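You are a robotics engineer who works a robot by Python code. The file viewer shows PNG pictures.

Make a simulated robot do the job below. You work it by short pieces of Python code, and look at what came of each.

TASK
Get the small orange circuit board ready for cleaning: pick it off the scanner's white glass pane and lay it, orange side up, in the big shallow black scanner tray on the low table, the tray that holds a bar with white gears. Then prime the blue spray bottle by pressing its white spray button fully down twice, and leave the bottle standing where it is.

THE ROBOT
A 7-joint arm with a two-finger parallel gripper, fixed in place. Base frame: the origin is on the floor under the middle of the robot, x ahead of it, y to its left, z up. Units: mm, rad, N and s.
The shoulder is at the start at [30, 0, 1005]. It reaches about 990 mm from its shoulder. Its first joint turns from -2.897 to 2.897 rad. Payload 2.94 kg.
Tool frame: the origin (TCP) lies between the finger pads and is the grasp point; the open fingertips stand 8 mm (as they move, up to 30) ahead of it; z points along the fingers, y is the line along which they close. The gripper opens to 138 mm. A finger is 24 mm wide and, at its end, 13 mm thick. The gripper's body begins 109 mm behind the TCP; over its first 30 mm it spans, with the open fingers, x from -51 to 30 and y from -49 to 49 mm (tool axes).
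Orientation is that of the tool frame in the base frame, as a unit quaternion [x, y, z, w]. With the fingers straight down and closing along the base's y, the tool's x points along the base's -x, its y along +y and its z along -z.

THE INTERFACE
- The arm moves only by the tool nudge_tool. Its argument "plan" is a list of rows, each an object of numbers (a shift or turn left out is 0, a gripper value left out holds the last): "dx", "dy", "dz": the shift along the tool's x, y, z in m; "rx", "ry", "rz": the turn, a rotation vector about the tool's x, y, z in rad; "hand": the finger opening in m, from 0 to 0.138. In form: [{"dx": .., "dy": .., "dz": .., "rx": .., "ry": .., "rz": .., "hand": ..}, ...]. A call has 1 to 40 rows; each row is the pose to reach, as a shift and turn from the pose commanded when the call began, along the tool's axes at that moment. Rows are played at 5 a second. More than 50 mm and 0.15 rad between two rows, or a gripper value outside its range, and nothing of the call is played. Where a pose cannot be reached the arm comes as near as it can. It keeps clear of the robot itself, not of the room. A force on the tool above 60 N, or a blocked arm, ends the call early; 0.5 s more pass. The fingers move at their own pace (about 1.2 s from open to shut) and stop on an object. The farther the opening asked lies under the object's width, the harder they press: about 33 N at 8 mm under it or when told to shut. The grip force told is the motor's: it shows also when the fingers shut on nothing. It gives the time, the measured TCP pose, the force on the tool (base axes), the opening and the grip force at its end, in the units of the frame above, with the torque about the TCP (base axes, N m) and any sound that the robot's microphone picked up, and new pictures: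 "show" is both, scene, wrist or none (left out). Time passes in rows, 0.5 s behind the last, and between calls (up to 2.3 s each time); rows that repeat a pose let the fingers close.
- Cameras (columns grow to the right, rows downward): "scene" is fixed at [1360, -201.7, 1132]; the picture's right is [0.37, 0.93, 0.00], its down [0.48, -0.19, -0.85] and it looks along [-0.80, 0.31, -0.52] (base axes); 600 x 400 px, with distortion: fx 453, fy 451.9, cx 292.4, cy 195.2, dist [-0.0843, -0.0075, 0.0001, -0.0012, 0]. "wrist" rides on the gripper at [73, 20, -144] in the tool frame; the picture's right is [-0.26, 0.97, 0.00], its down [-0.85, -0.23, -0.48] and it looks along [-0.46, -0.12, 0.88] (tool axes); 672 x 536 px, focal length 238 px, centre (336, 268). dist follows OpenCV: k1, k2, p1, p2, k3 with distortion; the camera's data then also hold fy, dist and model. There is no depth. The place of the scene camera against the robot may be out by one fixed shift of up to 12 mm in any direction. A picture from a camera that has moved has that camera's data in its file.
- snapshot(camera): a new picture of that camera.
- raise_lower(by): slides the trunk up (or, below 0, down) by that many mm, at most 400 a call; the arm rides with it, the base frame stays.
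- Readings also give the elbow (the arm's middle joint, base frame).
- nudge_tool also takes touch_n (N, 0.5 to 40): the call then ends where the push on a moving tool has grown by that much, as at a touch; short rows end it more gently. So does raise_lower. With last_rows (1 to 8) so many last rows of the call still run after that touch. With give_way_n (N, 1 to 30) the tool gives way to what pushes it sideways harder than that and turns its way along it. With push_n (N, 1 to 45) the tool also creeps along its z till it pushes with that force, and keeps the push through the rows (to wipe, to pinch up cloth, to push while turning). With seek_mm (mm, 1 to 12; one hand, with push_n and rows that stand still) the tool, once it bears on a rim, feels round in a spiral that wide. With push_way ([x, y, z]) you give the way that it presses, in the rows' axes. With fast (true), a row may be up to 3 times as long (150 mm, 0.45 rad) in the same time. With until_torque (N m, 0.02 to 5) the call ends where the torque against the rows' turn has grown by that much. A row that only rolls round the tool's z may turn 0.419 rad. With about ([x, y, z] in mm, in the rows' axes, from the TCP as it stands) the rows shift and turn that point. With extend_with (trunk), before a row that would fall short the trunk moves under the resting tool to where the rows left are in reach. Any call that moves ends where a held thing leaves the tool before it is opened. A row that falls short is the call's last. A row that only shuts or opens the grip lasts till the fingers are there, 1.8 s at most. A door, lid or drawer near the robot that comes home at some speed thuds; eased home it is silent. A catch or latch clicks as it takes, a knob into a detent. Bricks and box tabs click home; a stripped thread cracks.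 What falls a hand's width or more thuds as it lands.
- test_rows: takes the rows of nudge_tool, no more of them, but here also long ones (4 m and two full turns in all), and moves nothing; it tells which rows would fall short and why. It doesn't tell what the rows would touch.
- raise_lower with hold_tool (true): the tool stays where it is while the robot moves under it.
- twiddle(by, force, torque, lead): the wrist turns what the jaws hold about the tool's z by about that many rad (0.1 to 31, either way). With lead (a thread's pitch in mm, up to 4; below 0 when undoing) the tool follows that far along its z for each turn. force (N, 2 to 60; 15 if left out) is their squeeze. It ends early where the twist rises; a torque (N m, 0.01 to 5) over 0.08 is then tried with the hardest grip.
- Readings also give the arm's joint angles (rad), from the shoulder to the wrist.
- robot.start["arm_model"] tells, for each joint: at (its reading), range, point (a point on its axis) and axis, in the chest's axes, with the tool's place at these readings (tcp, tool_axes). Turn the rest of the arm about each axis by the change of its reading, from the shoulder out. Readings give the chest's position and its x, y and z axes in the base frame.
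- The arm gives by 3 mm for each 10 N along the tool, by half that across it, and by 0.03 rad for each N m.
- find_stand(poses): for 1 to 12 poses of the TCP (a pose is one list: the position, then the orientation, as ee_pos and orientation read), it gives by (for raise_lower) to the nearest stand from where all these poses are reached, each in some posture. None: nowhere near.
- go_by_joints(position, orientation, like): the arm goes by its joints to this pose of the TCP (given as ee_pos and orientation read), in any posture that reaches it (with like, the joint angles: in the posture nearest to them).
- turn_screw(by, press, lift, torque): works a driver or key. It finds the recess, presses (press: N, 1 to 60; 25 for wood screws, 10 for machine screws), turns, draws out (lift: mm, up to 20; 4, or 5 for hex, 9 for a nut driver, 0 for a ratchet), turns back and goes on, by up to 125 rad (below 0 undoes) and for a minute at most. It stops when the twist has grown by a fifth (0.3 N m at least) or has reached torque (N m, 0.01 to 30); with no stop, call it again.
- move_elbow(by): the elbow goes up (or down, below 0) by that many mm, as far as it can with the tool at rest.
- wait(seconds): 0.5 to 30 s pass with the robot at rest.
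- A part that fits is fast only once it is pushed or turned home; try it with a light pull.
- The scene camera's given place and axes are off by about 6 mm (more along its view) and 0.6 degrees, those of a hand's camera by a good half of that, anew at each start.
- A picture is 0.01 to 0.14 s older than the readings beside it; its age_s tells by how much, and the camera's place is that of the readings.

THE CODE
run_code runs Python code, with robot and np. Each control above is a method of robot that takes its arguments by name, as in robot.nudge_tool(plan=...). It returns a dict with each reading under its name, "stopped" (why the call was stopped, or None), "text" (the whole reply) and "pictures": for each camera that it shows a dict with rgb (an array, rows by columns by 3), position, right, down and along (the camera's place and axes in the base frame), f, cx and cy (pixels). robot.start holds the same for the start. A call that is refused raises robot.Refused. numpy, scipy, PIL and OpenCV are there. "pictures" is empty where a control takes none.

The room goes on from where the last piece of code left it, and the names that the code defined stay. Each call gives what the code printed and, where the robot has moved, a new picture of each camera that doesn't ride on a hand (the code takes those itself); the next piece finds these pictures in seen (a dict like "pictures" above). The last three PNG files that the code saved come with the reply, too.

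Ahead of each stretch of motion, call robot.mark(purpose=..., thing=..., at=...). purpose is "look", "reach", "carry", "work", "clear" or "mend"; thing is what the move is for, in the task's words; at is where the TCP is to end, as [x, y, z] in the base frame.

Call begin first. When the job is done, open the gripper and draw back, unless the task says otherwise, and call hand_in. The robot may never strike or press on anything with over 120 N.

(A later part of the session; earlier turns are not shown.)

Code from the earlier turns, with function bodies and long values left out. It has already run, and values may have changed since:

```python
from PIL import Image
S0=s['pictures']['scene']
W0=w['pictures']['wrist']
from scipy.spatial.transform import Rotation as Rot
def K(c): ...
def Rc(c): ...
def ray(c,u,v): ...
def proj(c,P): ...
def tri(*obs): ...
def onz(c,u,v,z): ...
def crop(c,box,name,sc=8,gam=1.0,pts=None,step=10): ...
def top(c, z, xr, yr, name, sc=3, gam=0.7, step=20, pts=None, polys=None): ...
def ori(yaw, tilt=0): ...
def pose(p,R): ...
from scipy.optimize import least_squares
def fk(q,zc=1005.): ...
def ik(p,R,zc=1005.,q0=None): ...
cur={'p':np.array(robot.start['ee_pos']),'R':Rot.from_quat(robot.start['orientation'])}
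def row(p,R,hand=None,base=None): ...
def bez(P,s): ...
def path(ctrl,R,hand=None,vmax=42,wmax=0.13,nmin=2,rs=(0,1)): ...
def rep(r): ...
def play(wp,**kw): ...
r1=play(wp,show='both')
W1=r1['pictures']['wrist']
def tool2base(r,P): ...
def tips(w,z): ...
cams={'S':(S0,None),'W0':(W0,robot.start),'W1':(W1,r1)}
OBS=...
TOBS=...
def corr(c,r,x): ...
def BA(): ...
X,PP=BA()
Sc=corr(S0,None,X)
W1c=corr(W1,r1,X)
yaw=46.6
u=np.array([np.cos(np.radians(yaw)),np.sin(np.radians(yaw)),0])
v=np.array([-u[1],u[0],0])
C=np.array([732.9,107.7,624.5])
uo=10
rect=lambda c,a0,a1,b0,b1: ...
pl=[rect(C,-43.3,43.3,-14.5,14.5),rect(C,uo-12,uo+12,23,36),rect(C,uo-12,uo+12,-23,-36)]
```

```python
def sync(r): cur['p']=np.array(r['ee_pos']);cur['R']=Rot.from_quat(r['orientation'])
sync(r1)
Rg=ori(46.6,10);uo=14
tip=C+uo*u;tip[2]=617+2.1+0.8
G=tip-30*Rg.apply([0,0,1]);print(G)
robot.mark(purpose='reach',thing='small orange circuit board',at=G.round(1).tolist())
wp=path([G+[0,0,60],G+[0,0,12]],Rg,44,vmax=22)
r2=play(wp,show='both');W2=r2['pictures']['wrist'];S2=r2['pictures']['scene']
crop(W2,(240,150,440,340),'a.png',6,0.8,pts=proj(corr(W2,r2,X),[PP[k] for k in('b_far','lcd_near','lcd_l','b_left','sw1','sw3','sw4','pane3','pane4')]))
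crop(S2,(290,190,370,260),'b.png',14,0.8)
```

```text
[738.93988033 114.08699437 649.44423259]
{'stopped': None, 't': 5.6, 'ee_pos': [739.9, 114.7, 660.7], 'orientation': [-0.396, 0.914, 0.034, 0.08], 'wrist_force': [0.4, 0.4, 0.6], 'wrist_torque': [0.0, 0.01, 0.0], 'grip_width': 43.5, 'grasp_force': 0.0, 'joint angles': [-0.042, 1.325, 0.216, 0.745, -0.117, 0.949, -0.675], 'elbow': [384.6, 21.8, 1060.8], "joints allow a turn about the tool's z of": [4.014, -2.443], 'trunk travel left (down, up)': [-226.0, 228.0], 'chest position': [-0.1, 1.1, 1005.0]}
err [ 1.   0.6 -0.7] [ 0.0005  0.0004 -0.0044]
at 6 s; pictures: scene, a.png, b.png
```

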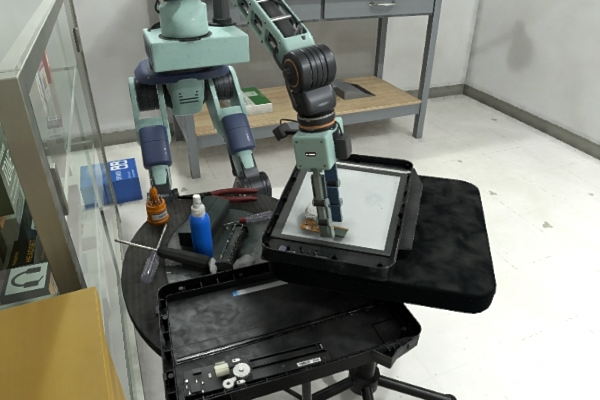

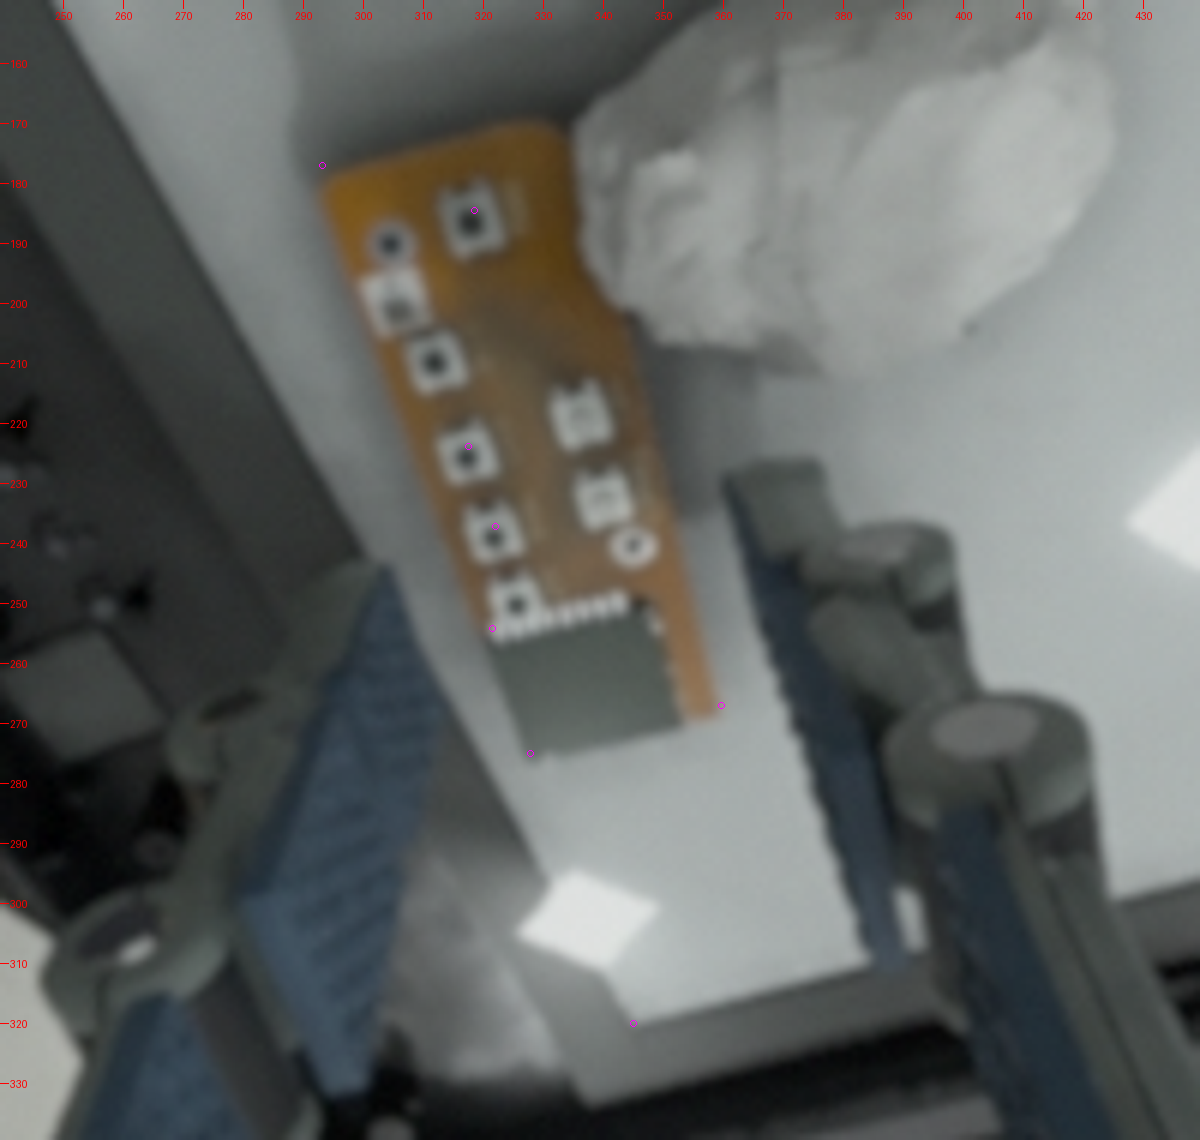

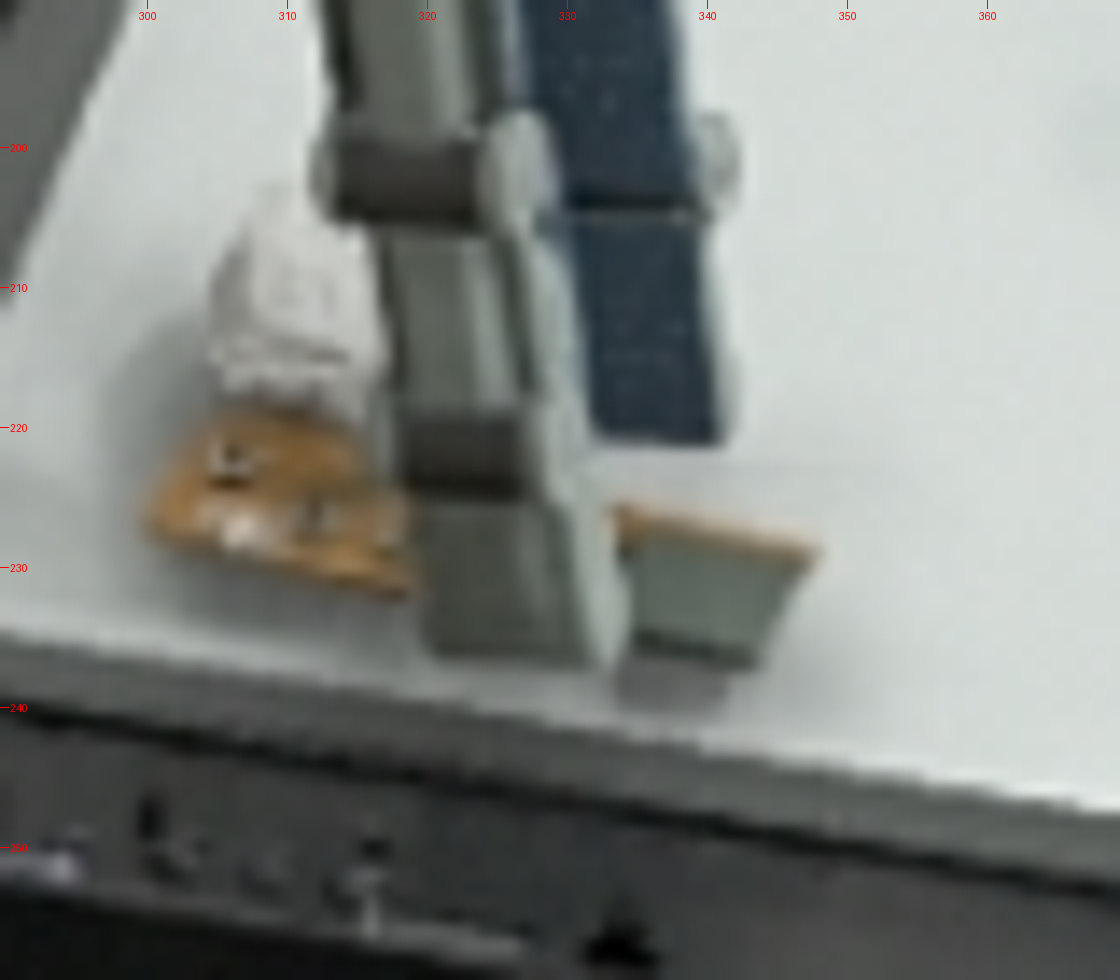

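```python
p0=cur['p'].copy()
dz=[3,6,8,9.5,11,12.5,14,15.5,17]
wp=[(p0-[0,0,d],Rg,None) for d in dz]+[(p0-[0,0,17-1.3],Rg,None)]
r3=play(wp,touch_n=3,last_rows=1,show='both');print(r3['text'])
W3=r3['pictures']['wrist'];S3=r3['pictures']['scene']
crop(W3,(240,150,440,340),'a.png',6,0.8)
crop(S3,(290,190,370,260),'b.png',14,0.8)
```

```text
{'stopped': None, 't': 7.3, 'ee_pos': [739.2, 115.0, 656.3], 'orientation': [-0.396, 0.914, 0.034, 0.08], 'wrist_force': [-0.1, 0.2, 0.6], 'wrist_torque': [0.01, 0.01, -0.01], 'grip_width': 43.5, 'grasp_force': 0.0, 'joint angles': [-0.04, 1.33, 0.216, 0.744, -0.117, 0.942, -0.675], 'elbow': [387.7, 23.3, 1057.5], "joints allow a turn about the tool's z of": [4.014, -2.443], 'a touch in row 4; it went on from row 10': '', 'trunk travel left (down, up)': [-226.0, 228.0], 'chest position': [-0.2, 1.1, 1005.0]}
err [ 0.3  0.9 10.6] [ 0.0005  0.0004 -0.0044]
t: 7.3
ee_pos: [739.2, 115.0, 656.3]
orientation: [-0.396, 0.914, 0.034, 0.08]
wrist_force: [-0.1, 0.2, 0.6]
wrist_torque: [0.01, 0.01, -0.01]
grip_width: 43.5
grasp_force: 0.0
joint angles: [-0.04, 1.33, 0.216, 0.744, -0.117, 0.942, -0.675]
elbow: [387.7, 23.3, 1057.5]
joints allow a turn about the tool's z of: [4.014, -2.443]
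a touch in row 4; it went on from row 10
trunk travel left (down, up): [-226.0, 228.0]
chest position: [-0.2, 1.1, 1005.0]
chest axes: [[1.0, 0.0, 0.0001], [0.0, 1.0, 0.0], [-0.0001, 0.0, 1.0]]
at 7 s; pictures: scene, a.png, b.png
```

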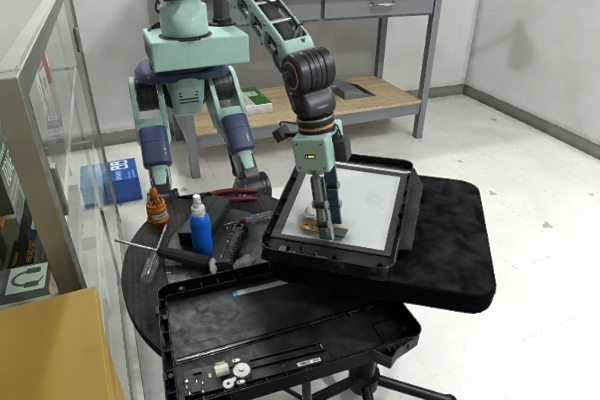

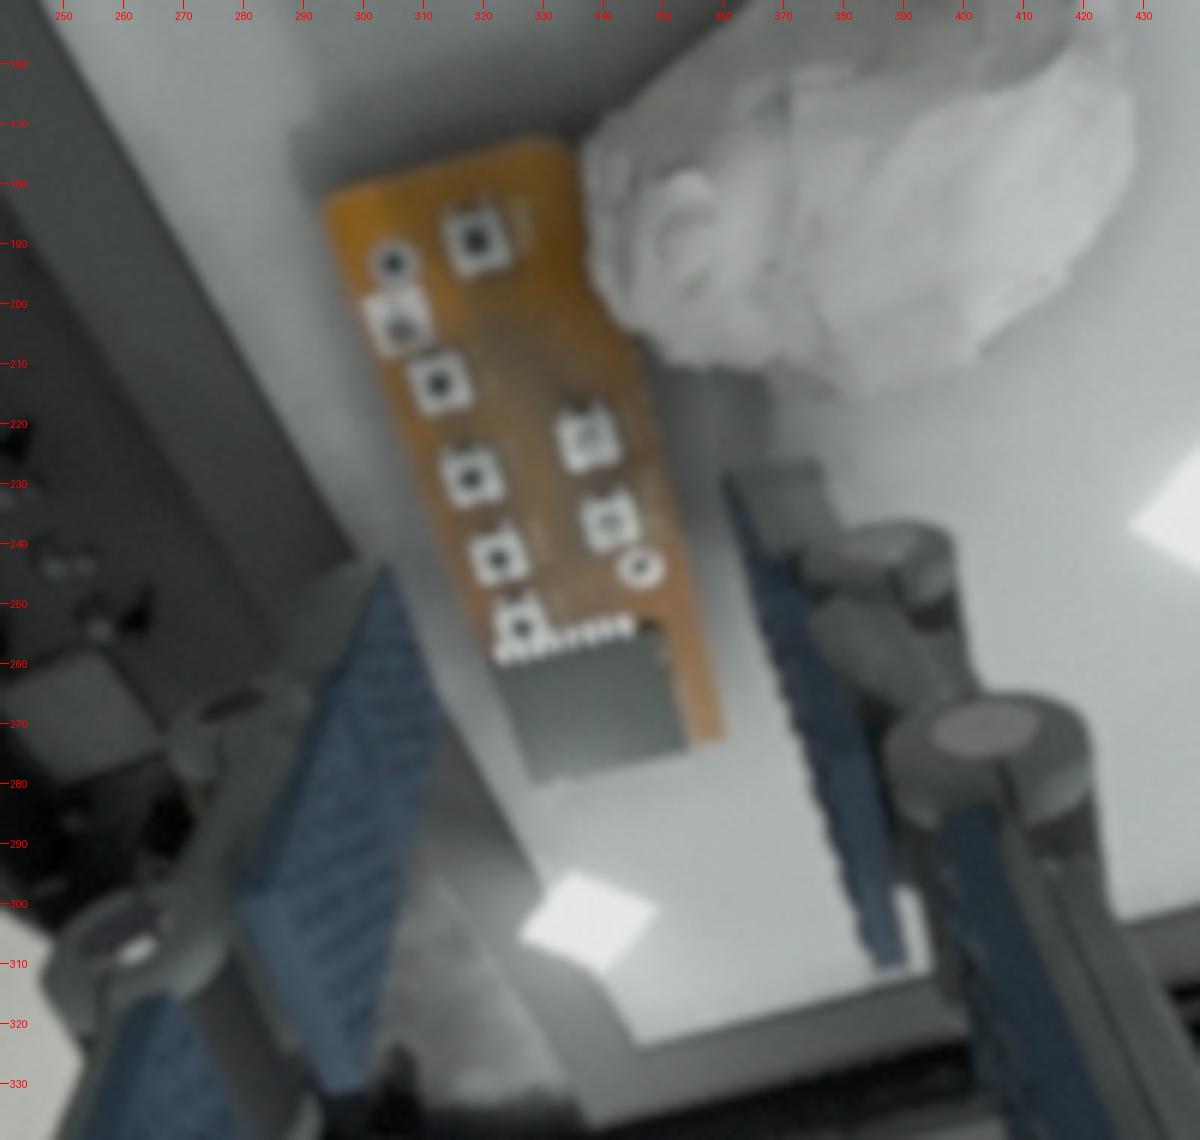

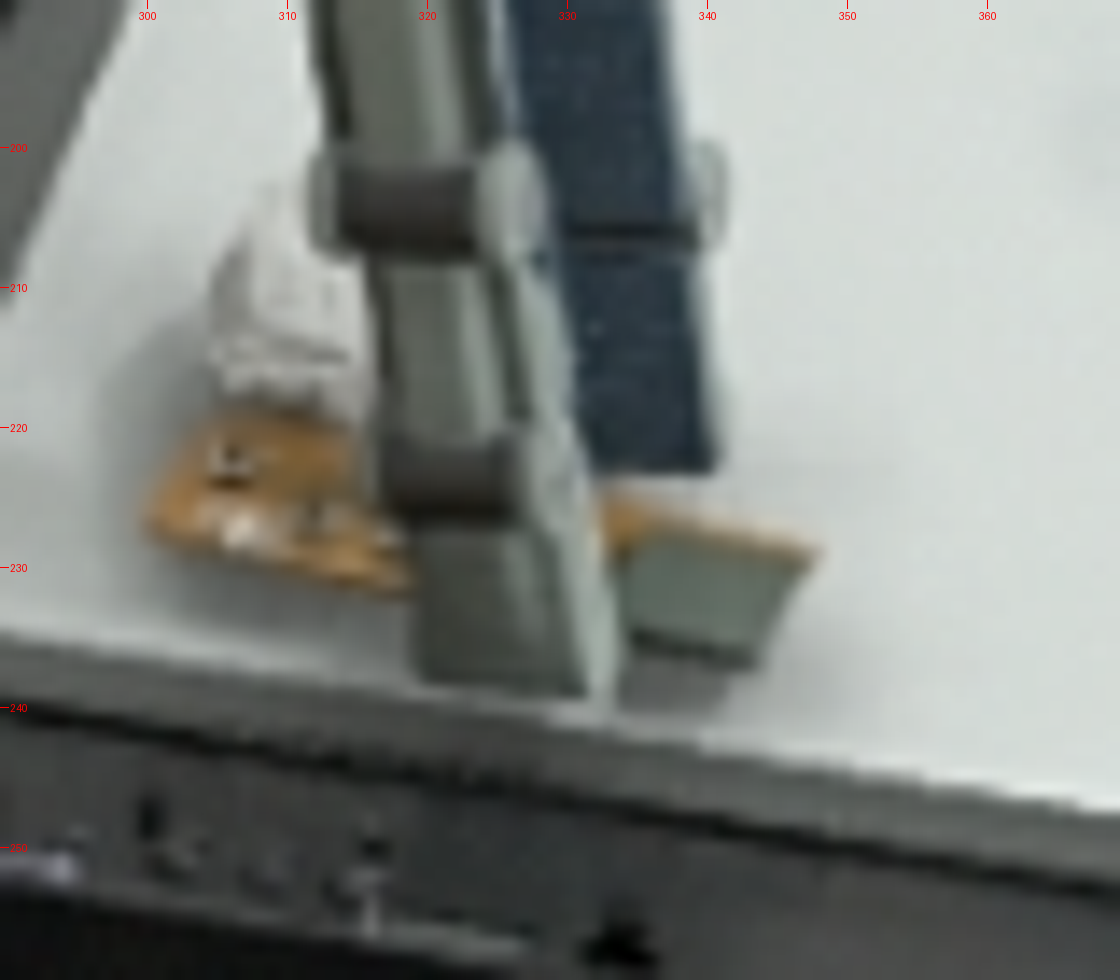

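```python
sync(r3)
Image.fromarray(((W3['rgb']/255.)**0.65*255).astype(np.uint8)).resize((1344,1072),Image.LANCZOS).save('w.png')
crop(S0,(258,215,338,270),'a.png',14,0.55)
crop(S0,(325,220,405,275),'b.png',14,0.55)
```

```text
at 7 s; pictures: w.png, a.png, b.png
```

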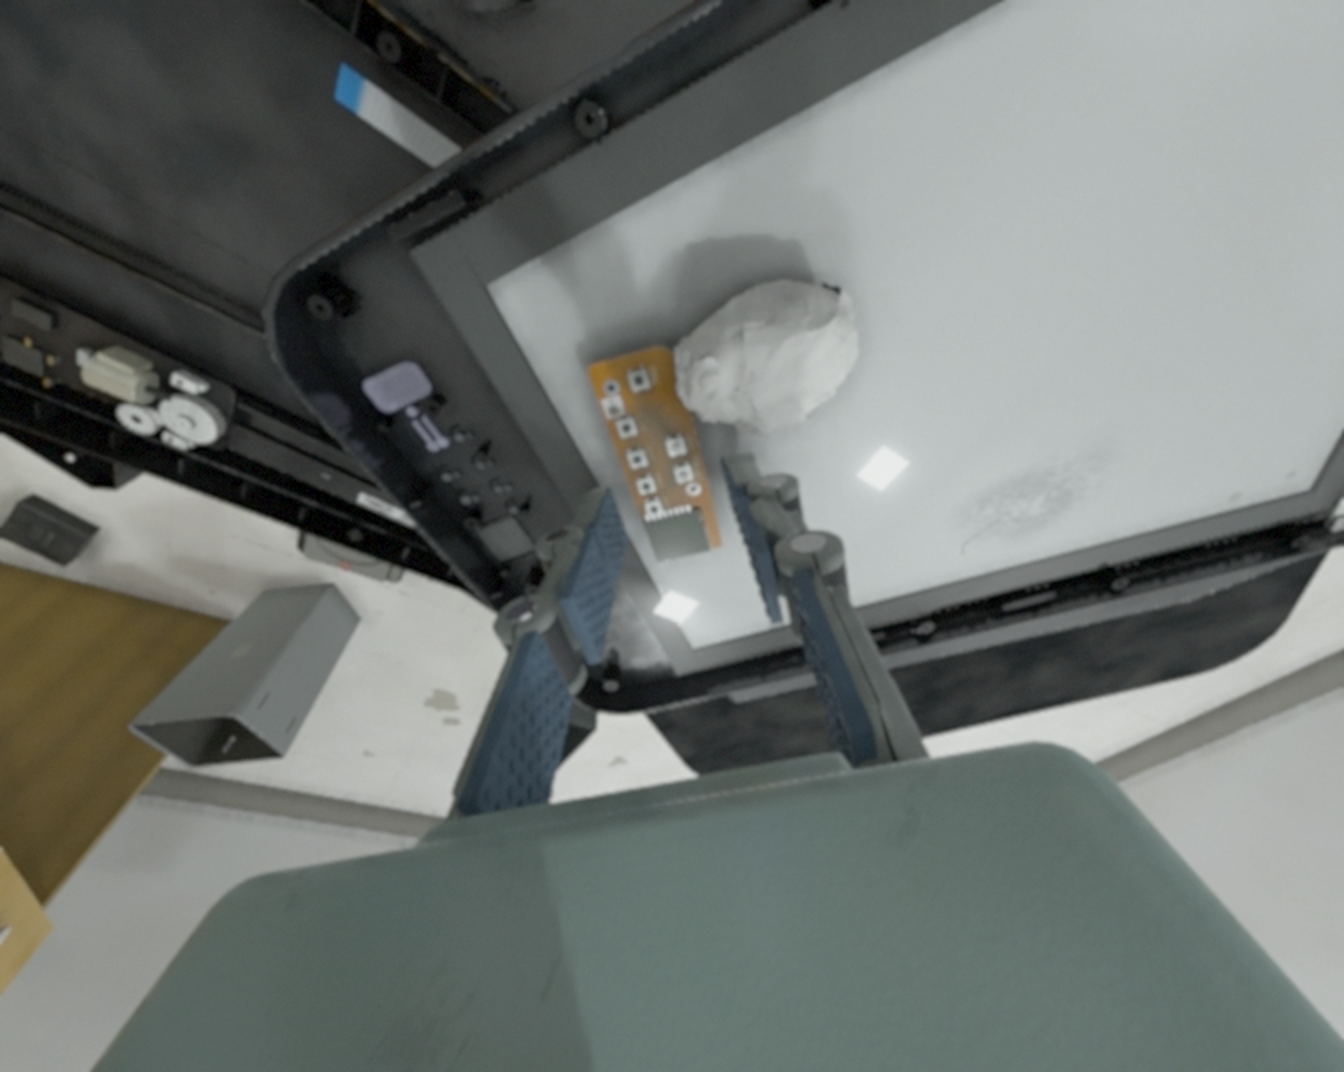

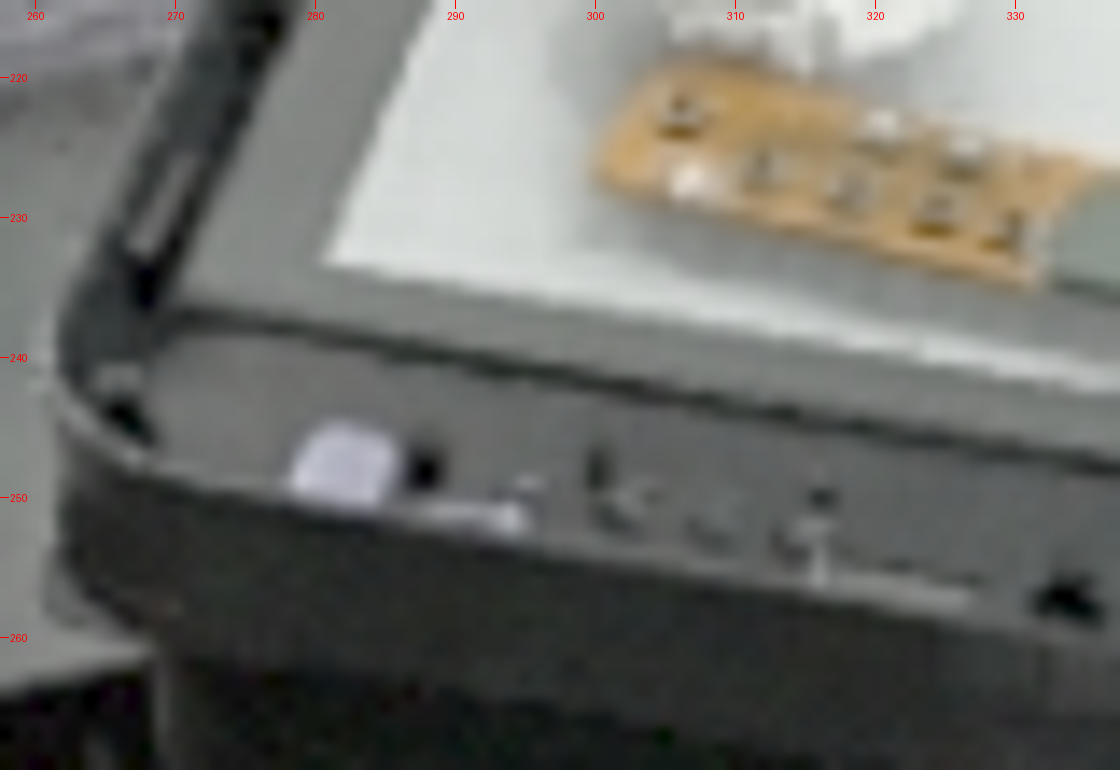

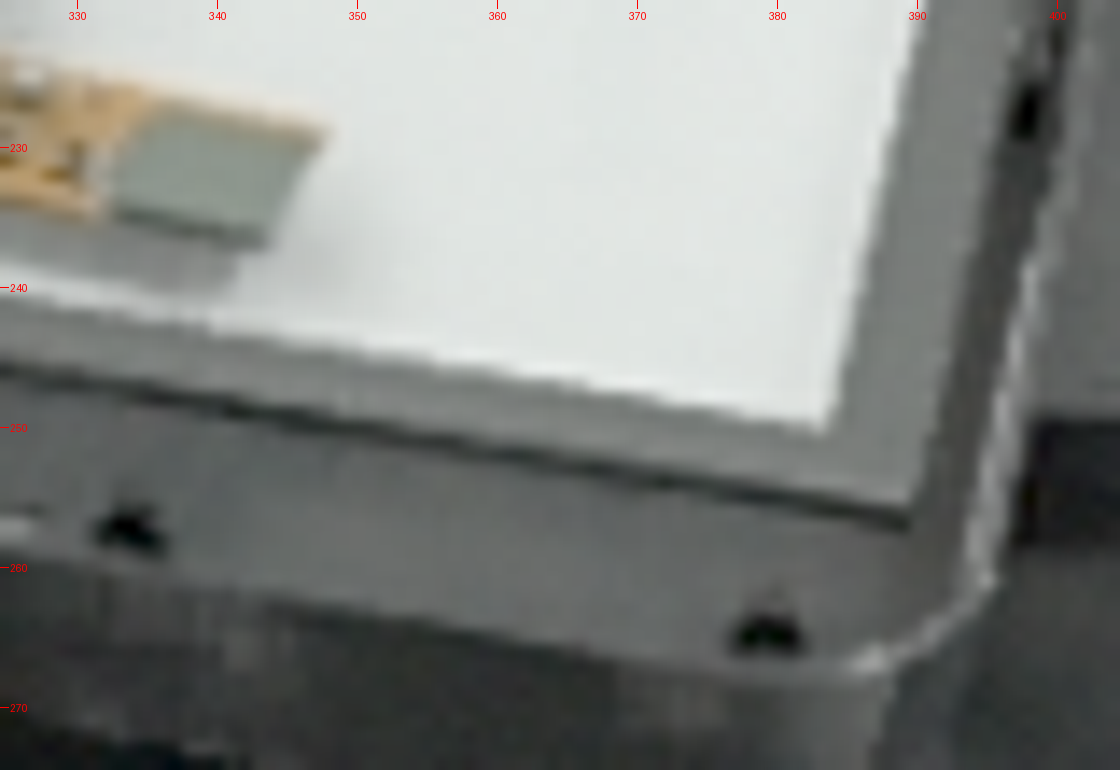

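```python
crop(W3,(150,100,280,230),'a.png',8,0.5)
crop(W1,(200,110,290,200),'b.png',10,0.5)
crop(W3,(280,210,400,350),'c.png',8,0.6)
```

```text
at 7 s; pictures: a.png, b.png, c.png
```

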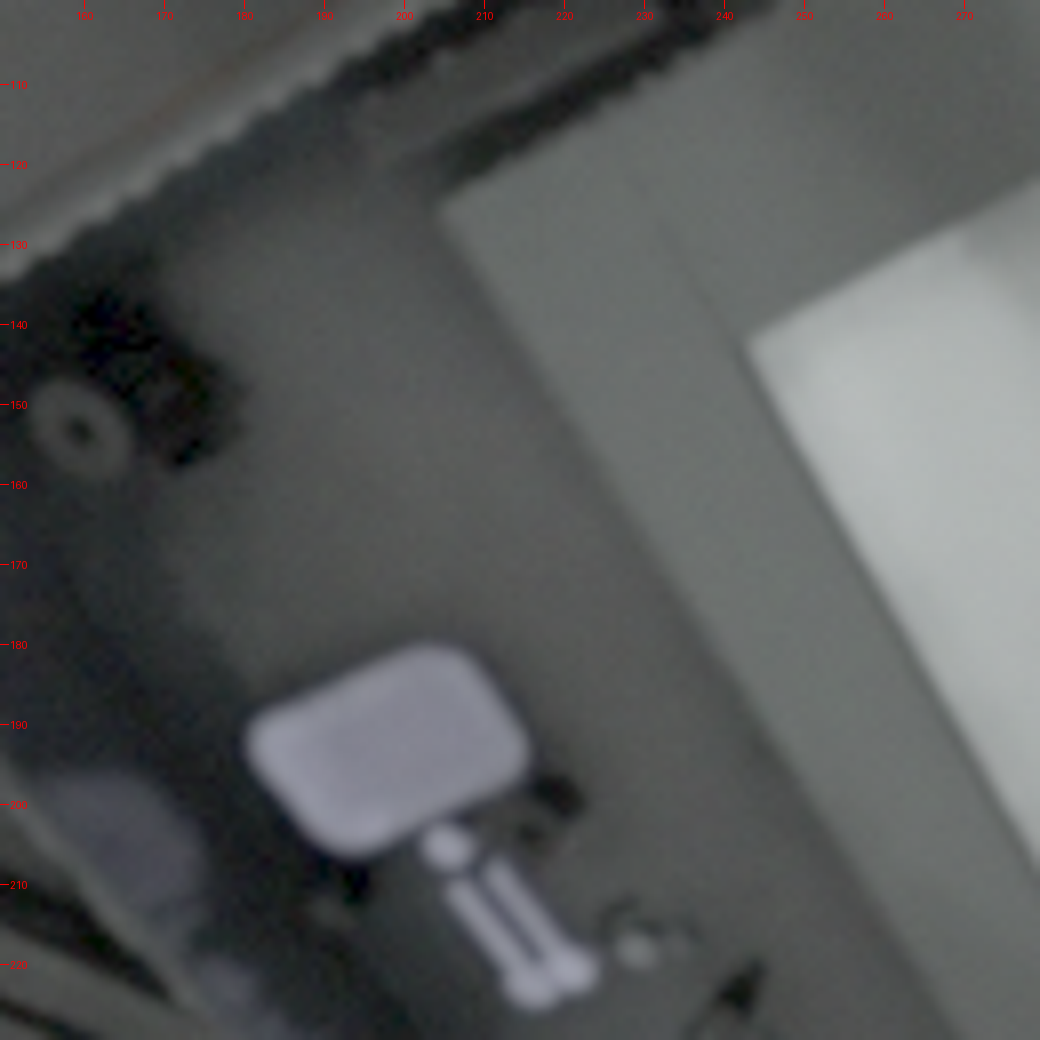

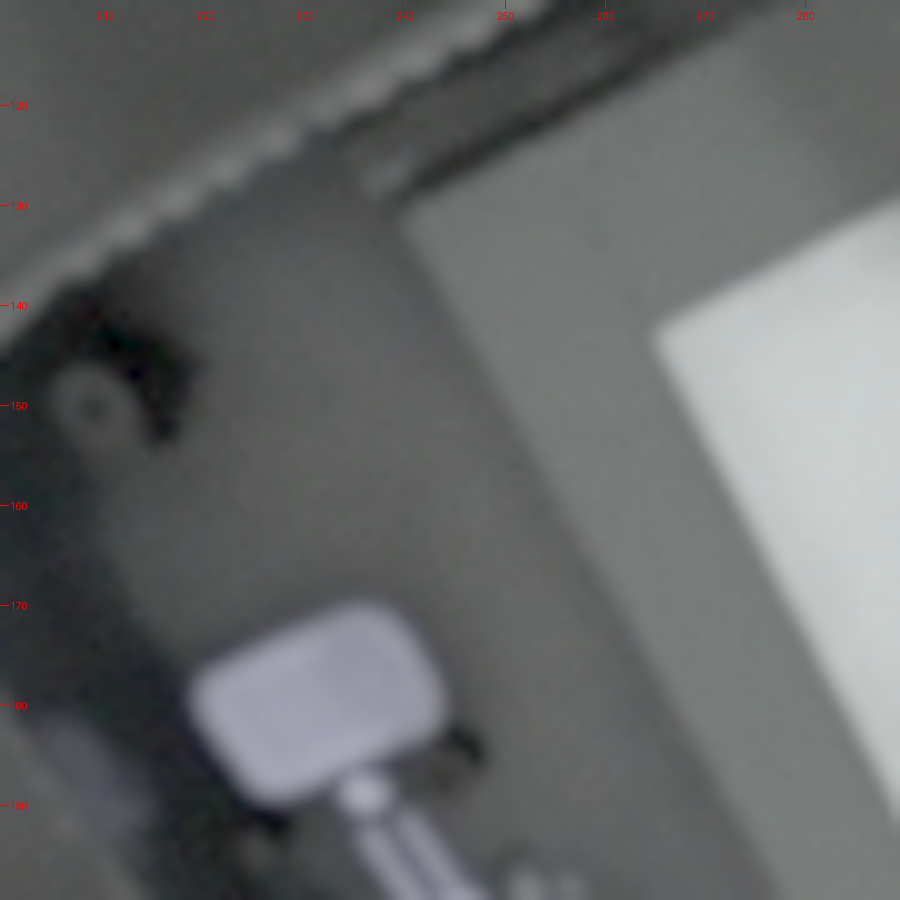

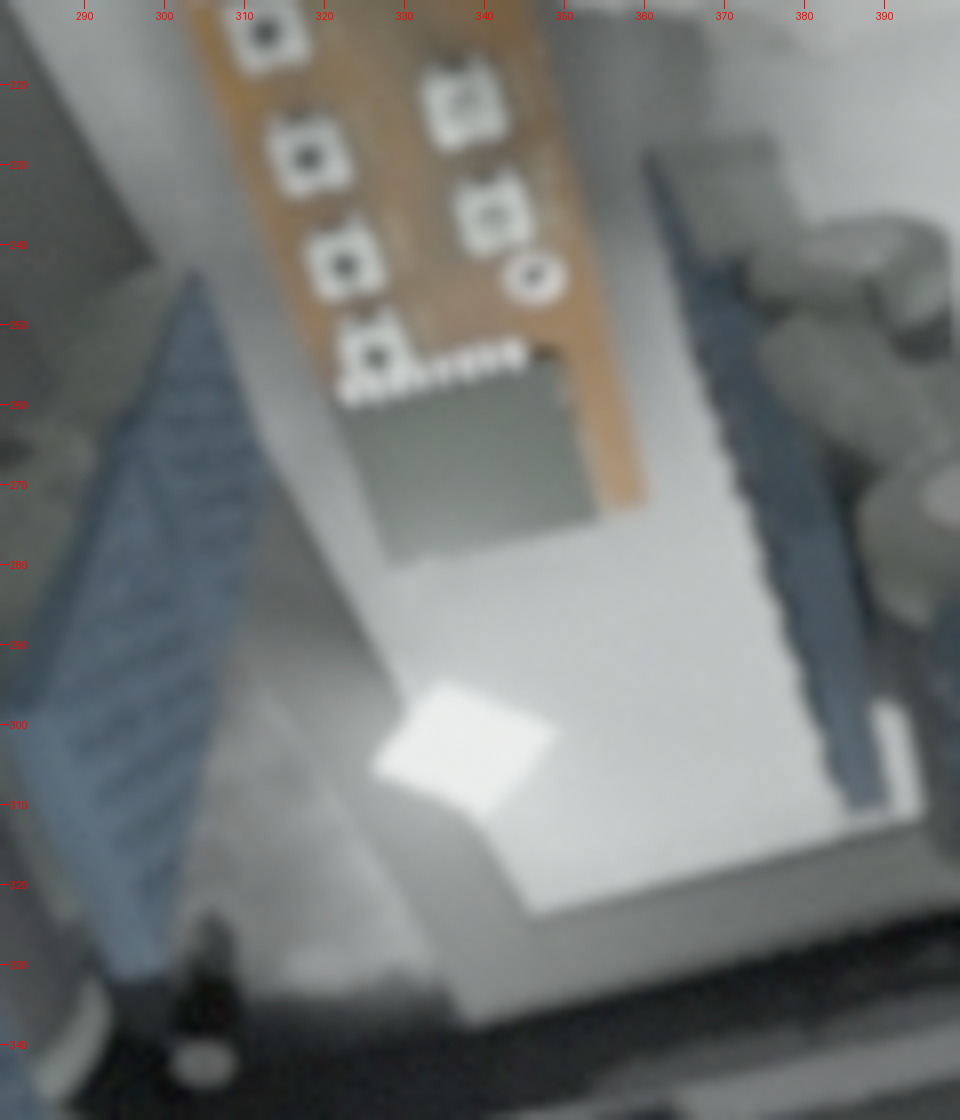

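```python
cams['W2']=(W2,r2);cams['W3']=(W3,r3)
for n,uv in {'pane3':(345.8,324),'pane4':(242.7,142.5),'purple':(198,193.3),'b_far':(360.7,272.3),'lcd_near':(328.3,280.2),'lcd_l':(322,260.5),'b_left':(292.7,182),'sw1':(318.9,189.7),'sw3':(318,229),'sw4':(322.5,242.5)}.items():OBS[n]['W3']=uv
for n,uv in {'pane3':(345,320.3),'b_far':(359.3,268.7),'lcd_near':(327.7,276.7),'b_left':(292.3,179),'sw1':(318,186.5),'sw3':(317.4,225.5),'sw4':(321.8,238.9)}.items():OBS[n]['W2']=uv
OBS['gl4']={'S':(269.3,236.3),'W1':(239.5,131.3),'W3':(204,125.5)}
OBS['gl3']={'S':(389.7,255.8),'W2':(337.8,334.3),'W3':(337.7,338)}
OBS['led']={'S':(331.2,226.2),'W1':(338.8,218.7),'W2':(345,240.4),'W3':(346.3,243.9)}
OBS['post']={'S':(266,241.5),'W1':(208.9,150.3),'W3':(159.6,153.3)}
TOBS+=[('W3',r3,(12,21.75,2),(359.7,228.3)),('W3',r3,(12,-21.75,2),(304.5,243)),('W3',r3,(-12,-21.75,2),(313.7,267.5)),('S',r2,(-12,21.75,2),(341,221.6)),('S',r3,(-12,21.75,2),(340.5,223.5))]
X,PP=BA()
print(tool2base(r3,[[11.5,21.75,X[14]],[-11.5,21.75,X[14]],[11.5,-21.75,X[14]]]))
```

```text
[-1.1973 -2.3857 -8.0684 -0.0001 -0.0016 -0.0015  0.4662  0.3209  0.9219
  0.0027  0.0029 -0.0009  7.6934 29.8429 29.197 ] rms 0.98
pane1 [467.3 193.5 618.6] [1.3 1.2 1.8]
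pane2 [600.7 365.4 616.6] [0.8 1.3 1.5]
pane3 [825.6 182.7 618.5] [1.  0.8 1.4]
pane4 [709.4  29.9 620.4] [0.6 0.6 1.5]
spot [504.5 207.7 616.4] [0.9 0.9 1.4]
purple [754.6  14.9 622.9] [0.8 0.6 1.4]
b_far [752.7 149.2 627.1] [0.7 0.7 1.3]
lcd_near [772.4 128.6 629.8] [0.9 0.7 1.4]
lcd_l [757.1 113.5 628.9] [0.9 0.7 1.5]
b_left [713.3  66.3 626.7] [0.6 0.5 1.5]
sw1 [707.6  82.8 630.6] [0.6 0.5 1.6]
sw3 [732.9  96.3 631.2] [0.7 0.5 1.4]
sw4 [741.2 104.9 631. ] [0.7 0.6 1.4]
gear [ 897.9 -108.7  516. ] [1.3 1.3 1.9]
gear2 [ 913.4 -134.9  513.2] [1.4 1.2 1.9]
blue [703.3 -66.  495.2] [0.9 1.1 2.3]
boss [679.  -45.6 517.9] [0.8 1.  2.2]
label [915.1   0.2 505.2] [1.4 1.  1.9]
dot [907.2 -41.  505.1] [1.3 1.  1.9]
button [557.  -98.  644.8] [1.6 1.7 1.7]
red [469.3  15.4 500.9] [1.7 2.2 2.3]
plier1 [343.   98.2 496.7] [1.5 2.3 2.7]
plier2 [382.1  82.9 495.8] [1.5 1.8 2.5]
sd_tip [ 420.4 -158.8  500.9] [1.7 2.1 2.4]
iron [ 481.8 -276.3  528.2] [1.8 2.3 2.3]
gl4 [712.2   7.9 620.6] [0.7 0.7 1.5]
gl3 [845.8 184.7 622.6] [1.5 1.2 1.6]
led [734.5 122.2 628.3] [0.7 0.6 1.4]
post [736.8  -7.5 630.3] [0.8 0.8 1.4]
[[719.0726363  125.27797981 625.52614179]
 [734.56295806 141.80611834 629.50993003]
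 [750.80576639  95.52473306 625.57870198]]
at 7 s; pictures: none, as the robot has not moved
```

```python
C=(PP['b_far']+PP['b_left'])/2;print(C)
def low(t): return 30*np.cos(np.radians(t))+12*np.sin(np.radians(t))
zg=655.1-low(10)
def tcp_at(xy,zs,yaw,t):
    R=ori(yaw,t);p=np.array([xy[0],xy[1],0.])-30*R.apply([0,0,1]);p[2]=zs+low(t);return p,R
q=r3['joint angles']
for t in (3,4,5,6,7):
    p,R=tcp_at(C+12*u,zg,46.6,t)
    print(t,p.round(1),ik(p,R,1005,q),robot.test_rows(plan=[row(p,R),row(p+[-3,-3,50],R),row([735,-100,700],ori(20,t))])['text'])
    for yw,xy in((0,(752,-110)),(25,(750,-95)),(46.6,(744,-85))):
        p,R=tcp_at(xy,494,yw,t)
        print('   ',yw,[(zc,ik(p,R,zc,q)[0][3],ik(p,R,zc,q)[1]) for zc in (900,860,820)])
```

```text
[732.9944733  107.77145163 626.87544134]
3 [740.2 115.3 654.1] (array([-0.12,  1.55,  0.18,  0.28, -0.15,  1.28, -0.65]), 0.0) every row is in reach
    0 [(900, np.float64(0.19), 6.7), (860, np.float64(0.19), 3.2), (820, np.float64(0.19), 1.3)]
    25 [(900, np.float64(0.19), 5.4), (860, np.float64(0.19), 1.9), (820, np.float64(0.19), 0.0)]
    46.6 [(900, np.float64(0.19), 3.0), (860, np.float64(0.28), 0.0), (820, np.float64(0.38), 0.0)]
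4 [739.8 115.  654.2] (array([-0.11,  1.48,  0.18,  0.42, -0.14,  1.19, -0.64]), 0.0) every row is in reach
    0 [(900, np.float64(0.19), 2.8), (860, np.float64(0.29), 0.0), (820, np.float64(0.39), 0.0)]
    25 [(900, np.float64(0.19), 2.1), (860, np.float64(0.34), 0.0), (820, np.float64(0.41), 0.0)]
    46.6 [(900, np.float64(0.19), 0.7), (860, np.float64(0.4), 0.0), (820, np.float64(0.46), 0.0)]
5 [739.4 114.6 654.4] (array([-0.09,  1.44,  0.18,  0.51, -0.14,  1.13, -0.65]), 0.0) every row is in reach
    0 [(900, np.float64(0.31), 0.0), (860, np.float64(0.45), 0.0), (820, np.float64(0.5), 0.0)]
    25 [(900, np.float64(0.32), 0.0), (860, np.float64(0.46), 0.0), (820, np.float64(0.51), 0.0)]
    46.6 [(900, np.float64(0.34), 0.0), (860, np.float64(0.47), 0.0), (820, np.float64(0.51), 0.0)]
6 [739.1 114.2 654.6] (array([-0.08,  1.41,  0.19,  0.57, -0.13,  1.09, -0.65]), 0.0) every row is in reach
    0 [(900, np.float64(0.46), 0.0), (860, np.float64(0.55), 0.0), (820, np.float64(0.59), 0.0)]
    25 [(900, np.float64(0.45), 0.0), (860, np.float64(0.54), 0.0), (820, np.float64(0.58), 0.0)]
    46.6 [(900, np.float64(0.43), 0.0), (860, np.float64(0.52), 0.0), (820, np.float64(0.56), 0.0)]
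7 [738.7 113.8 654.7] (array([-0.07,  1.38,  0.2 ,  0.63, -0.13,  1.04, -0.65]), 0.0) every row is in reach
    0 [(900, np.float64(0.55), 0.0), (860, np.float64(0.62), 0.0), (820, np.float64(0.65), 0.0)]
    25 [(900, np.float64(0.53), 0.0), (860, np.float64(0.6), 0.0), (820, np.float64(0.63), 0.0)]
    46.6 [(900, np.float64(0.49), 0.0), (860, np.float64(0.57), 0.0), (820, np.float64(0.61), 0.0)]
at 7 s; pictures: scene
```

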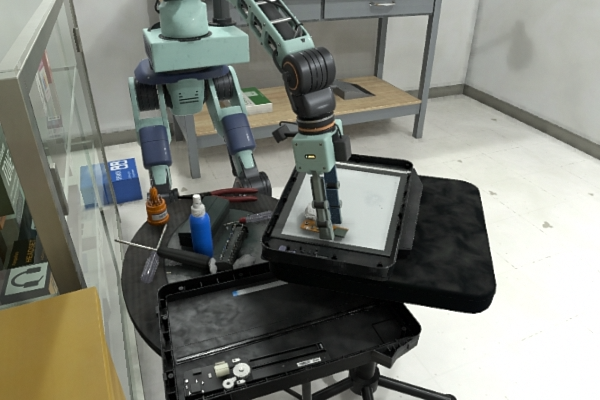

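```python
Gp,Rg=tcp_at(C+12*u,zg-0.4,46.6,5)
robot.mark(purpose='reach',thing='small orange circuit board',at=Gp.round(1).tolist())
wp=[]
for t,uo,h,hd in((9,14.2,1.5,43),(7,13,1.5,41),(5.4,12.2,1.0,39),(5,12,0.2,38),(5,12,-0.4,38)):
    p,R=tcp_at(C+uo*u,zg+h,46.6,t);wp.append((p,R,hd))
r4=play(wp,show='both');W4=r4['pictures']['wrist'];S4=r4['pictures']['scene']
print(tool2base(r4,[[12,19,30],[-12,19,30],[12,-19,30]]),zg)
crop(W4,(240,150,440,340),'a.png',6,0.8)
crop(S4,(290,190,370,260),'b.png',14,0.8)
```

```text
{'stopped': None, 't': 8.6, 'ee_pos': [739.4, 114.5, 656.0], 'orientation': [-0.397, 0.917, 0.018, 0.04], 'wrist_force': [-0.5, 0.7, -0.4], 'wrist_torque': [-0.01, 0.03, -0.02], 'grip_width': 37.7, 'grasp_force': 0.1, 'joint angles': [-0.093, 1.438, 0.185, 0.51, -0.138, 1.133, -0.651], 'elbow': [389.4, 38.8, 1017.8], "joints allow a turn about the tool's z of": [3.84, -2.443], 'trunk travel left (down, up)': [-226.0, 228.0], 'chest position': [-0.1, 1.1, 1005.1]}
err [-0.  -0.1  2. ] [-0.0016 -0.0005 -0.0037]
[[719.13532169 120.72720012 625.08778895]
 [735.49651327 138.15963563 627.19054959]
 [746.84607176  94.72504503 625.04023302]] 623.4719892776307
at 9 s; pictures: scene, a.png, b.png
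```

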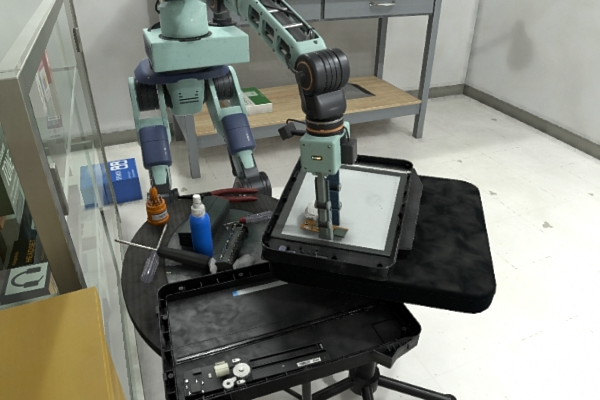

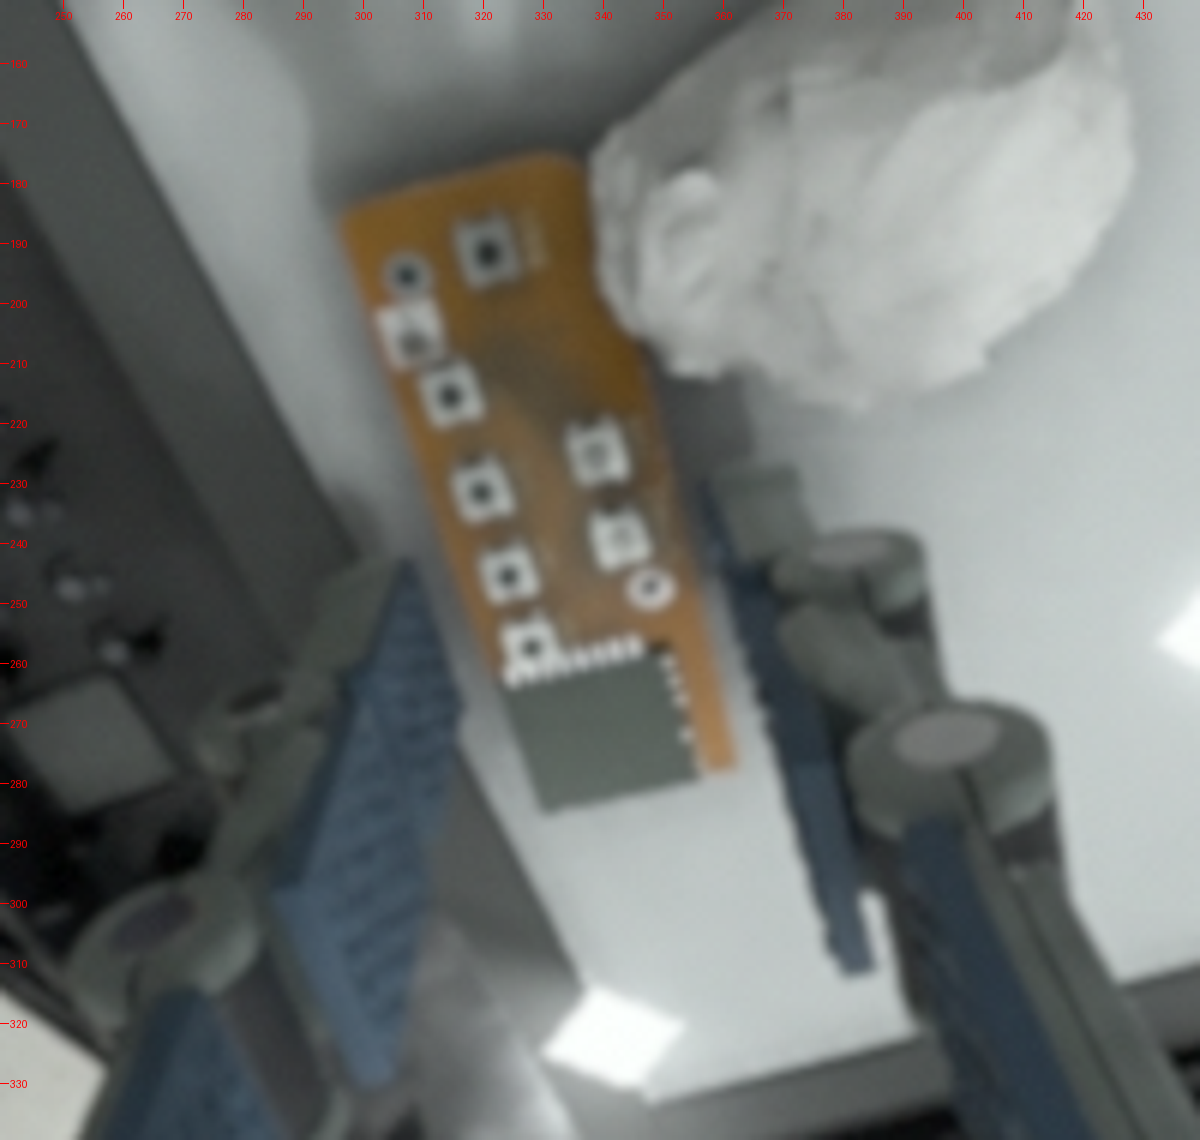

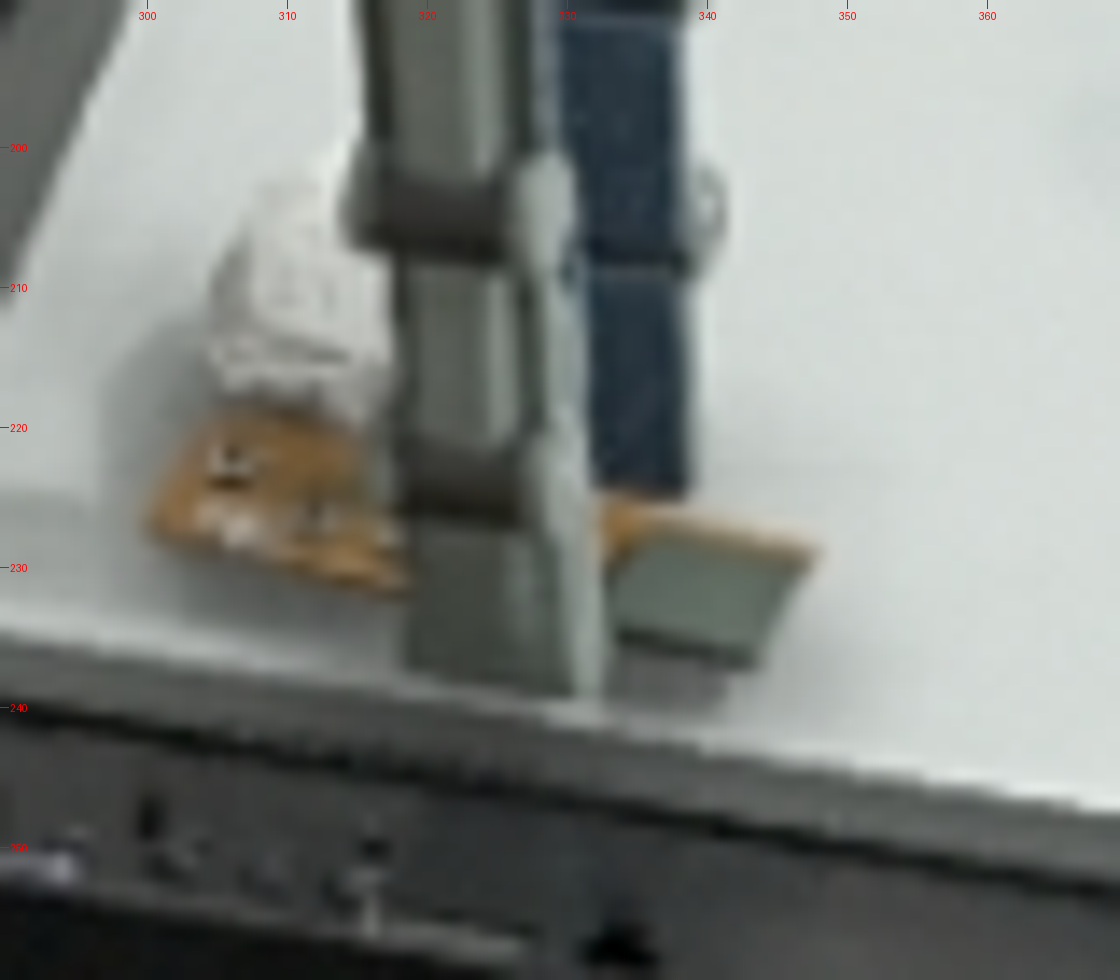

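```python
sync(r4);p0=cur['p'].copy();Rk=cur['R']
wp=[(p0+0.7*v-[0,0,d],Rk,None) for d in (1,1.8,2.5,3.2,3.9,4.6,5.3,6)]
r5=play(wp,touch_n=3,show='both');W5=r5['pictures']['wrist'];S5=r5['pictures']['scene']
print(tool2base(r5,[[12,19,30],[-12,19,30],[12,-19,30]]),zg)
crop(W5,(240,150,440,340),'a.png',6,0.8)
crop(S5,(290,190,370,260),'b.png',14,0.8)
```

```text
{'stopped': "stopped in row 3: the force on the tool changed by as much as was asked; the commanded pose now lies on the row's line, as far along as the tool got", 't': 9.8, 'ee_pos': [739.1, 114.5, 656.0], 'orientation': [-0.397, 0.917, 0.018, 0.04], 'wrist_force': [0.0, 0.6, 0.5], 'wrist_torque': [-0.01, 0.02, -0.03], 'grip_width': 37.7, 'grasp_force': 0.1, 'joint angles': [-0.093, 1.436, 0.183, 0.513, -0.138, 1.131, -0.651], 'elbow': [389.5, 38.9, 1022.4], "joints allow a turn about the tool's z of": [3.84, -2.443], 'trunk travel left (down, up)': [-226.0, 228.0], 'chest position': [-0.2, 1.1, 1005.0], 'stopped in row 3': "the force on the tool changed by as much as was asked; the commanded pose now lies on the row's line, as far along as the tool got"}
err [ 0.2 -0.5  6. ] [0. 0. 0.]
[[718.83532169 120.72720012 625.08778895]
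 [735.19651327 138.15963563 627.19054959]
 [746.54607176  94.72504503 625.04023302]] 623.4719892776307
at 10 s; pictures: scene, a.png, b.png
```

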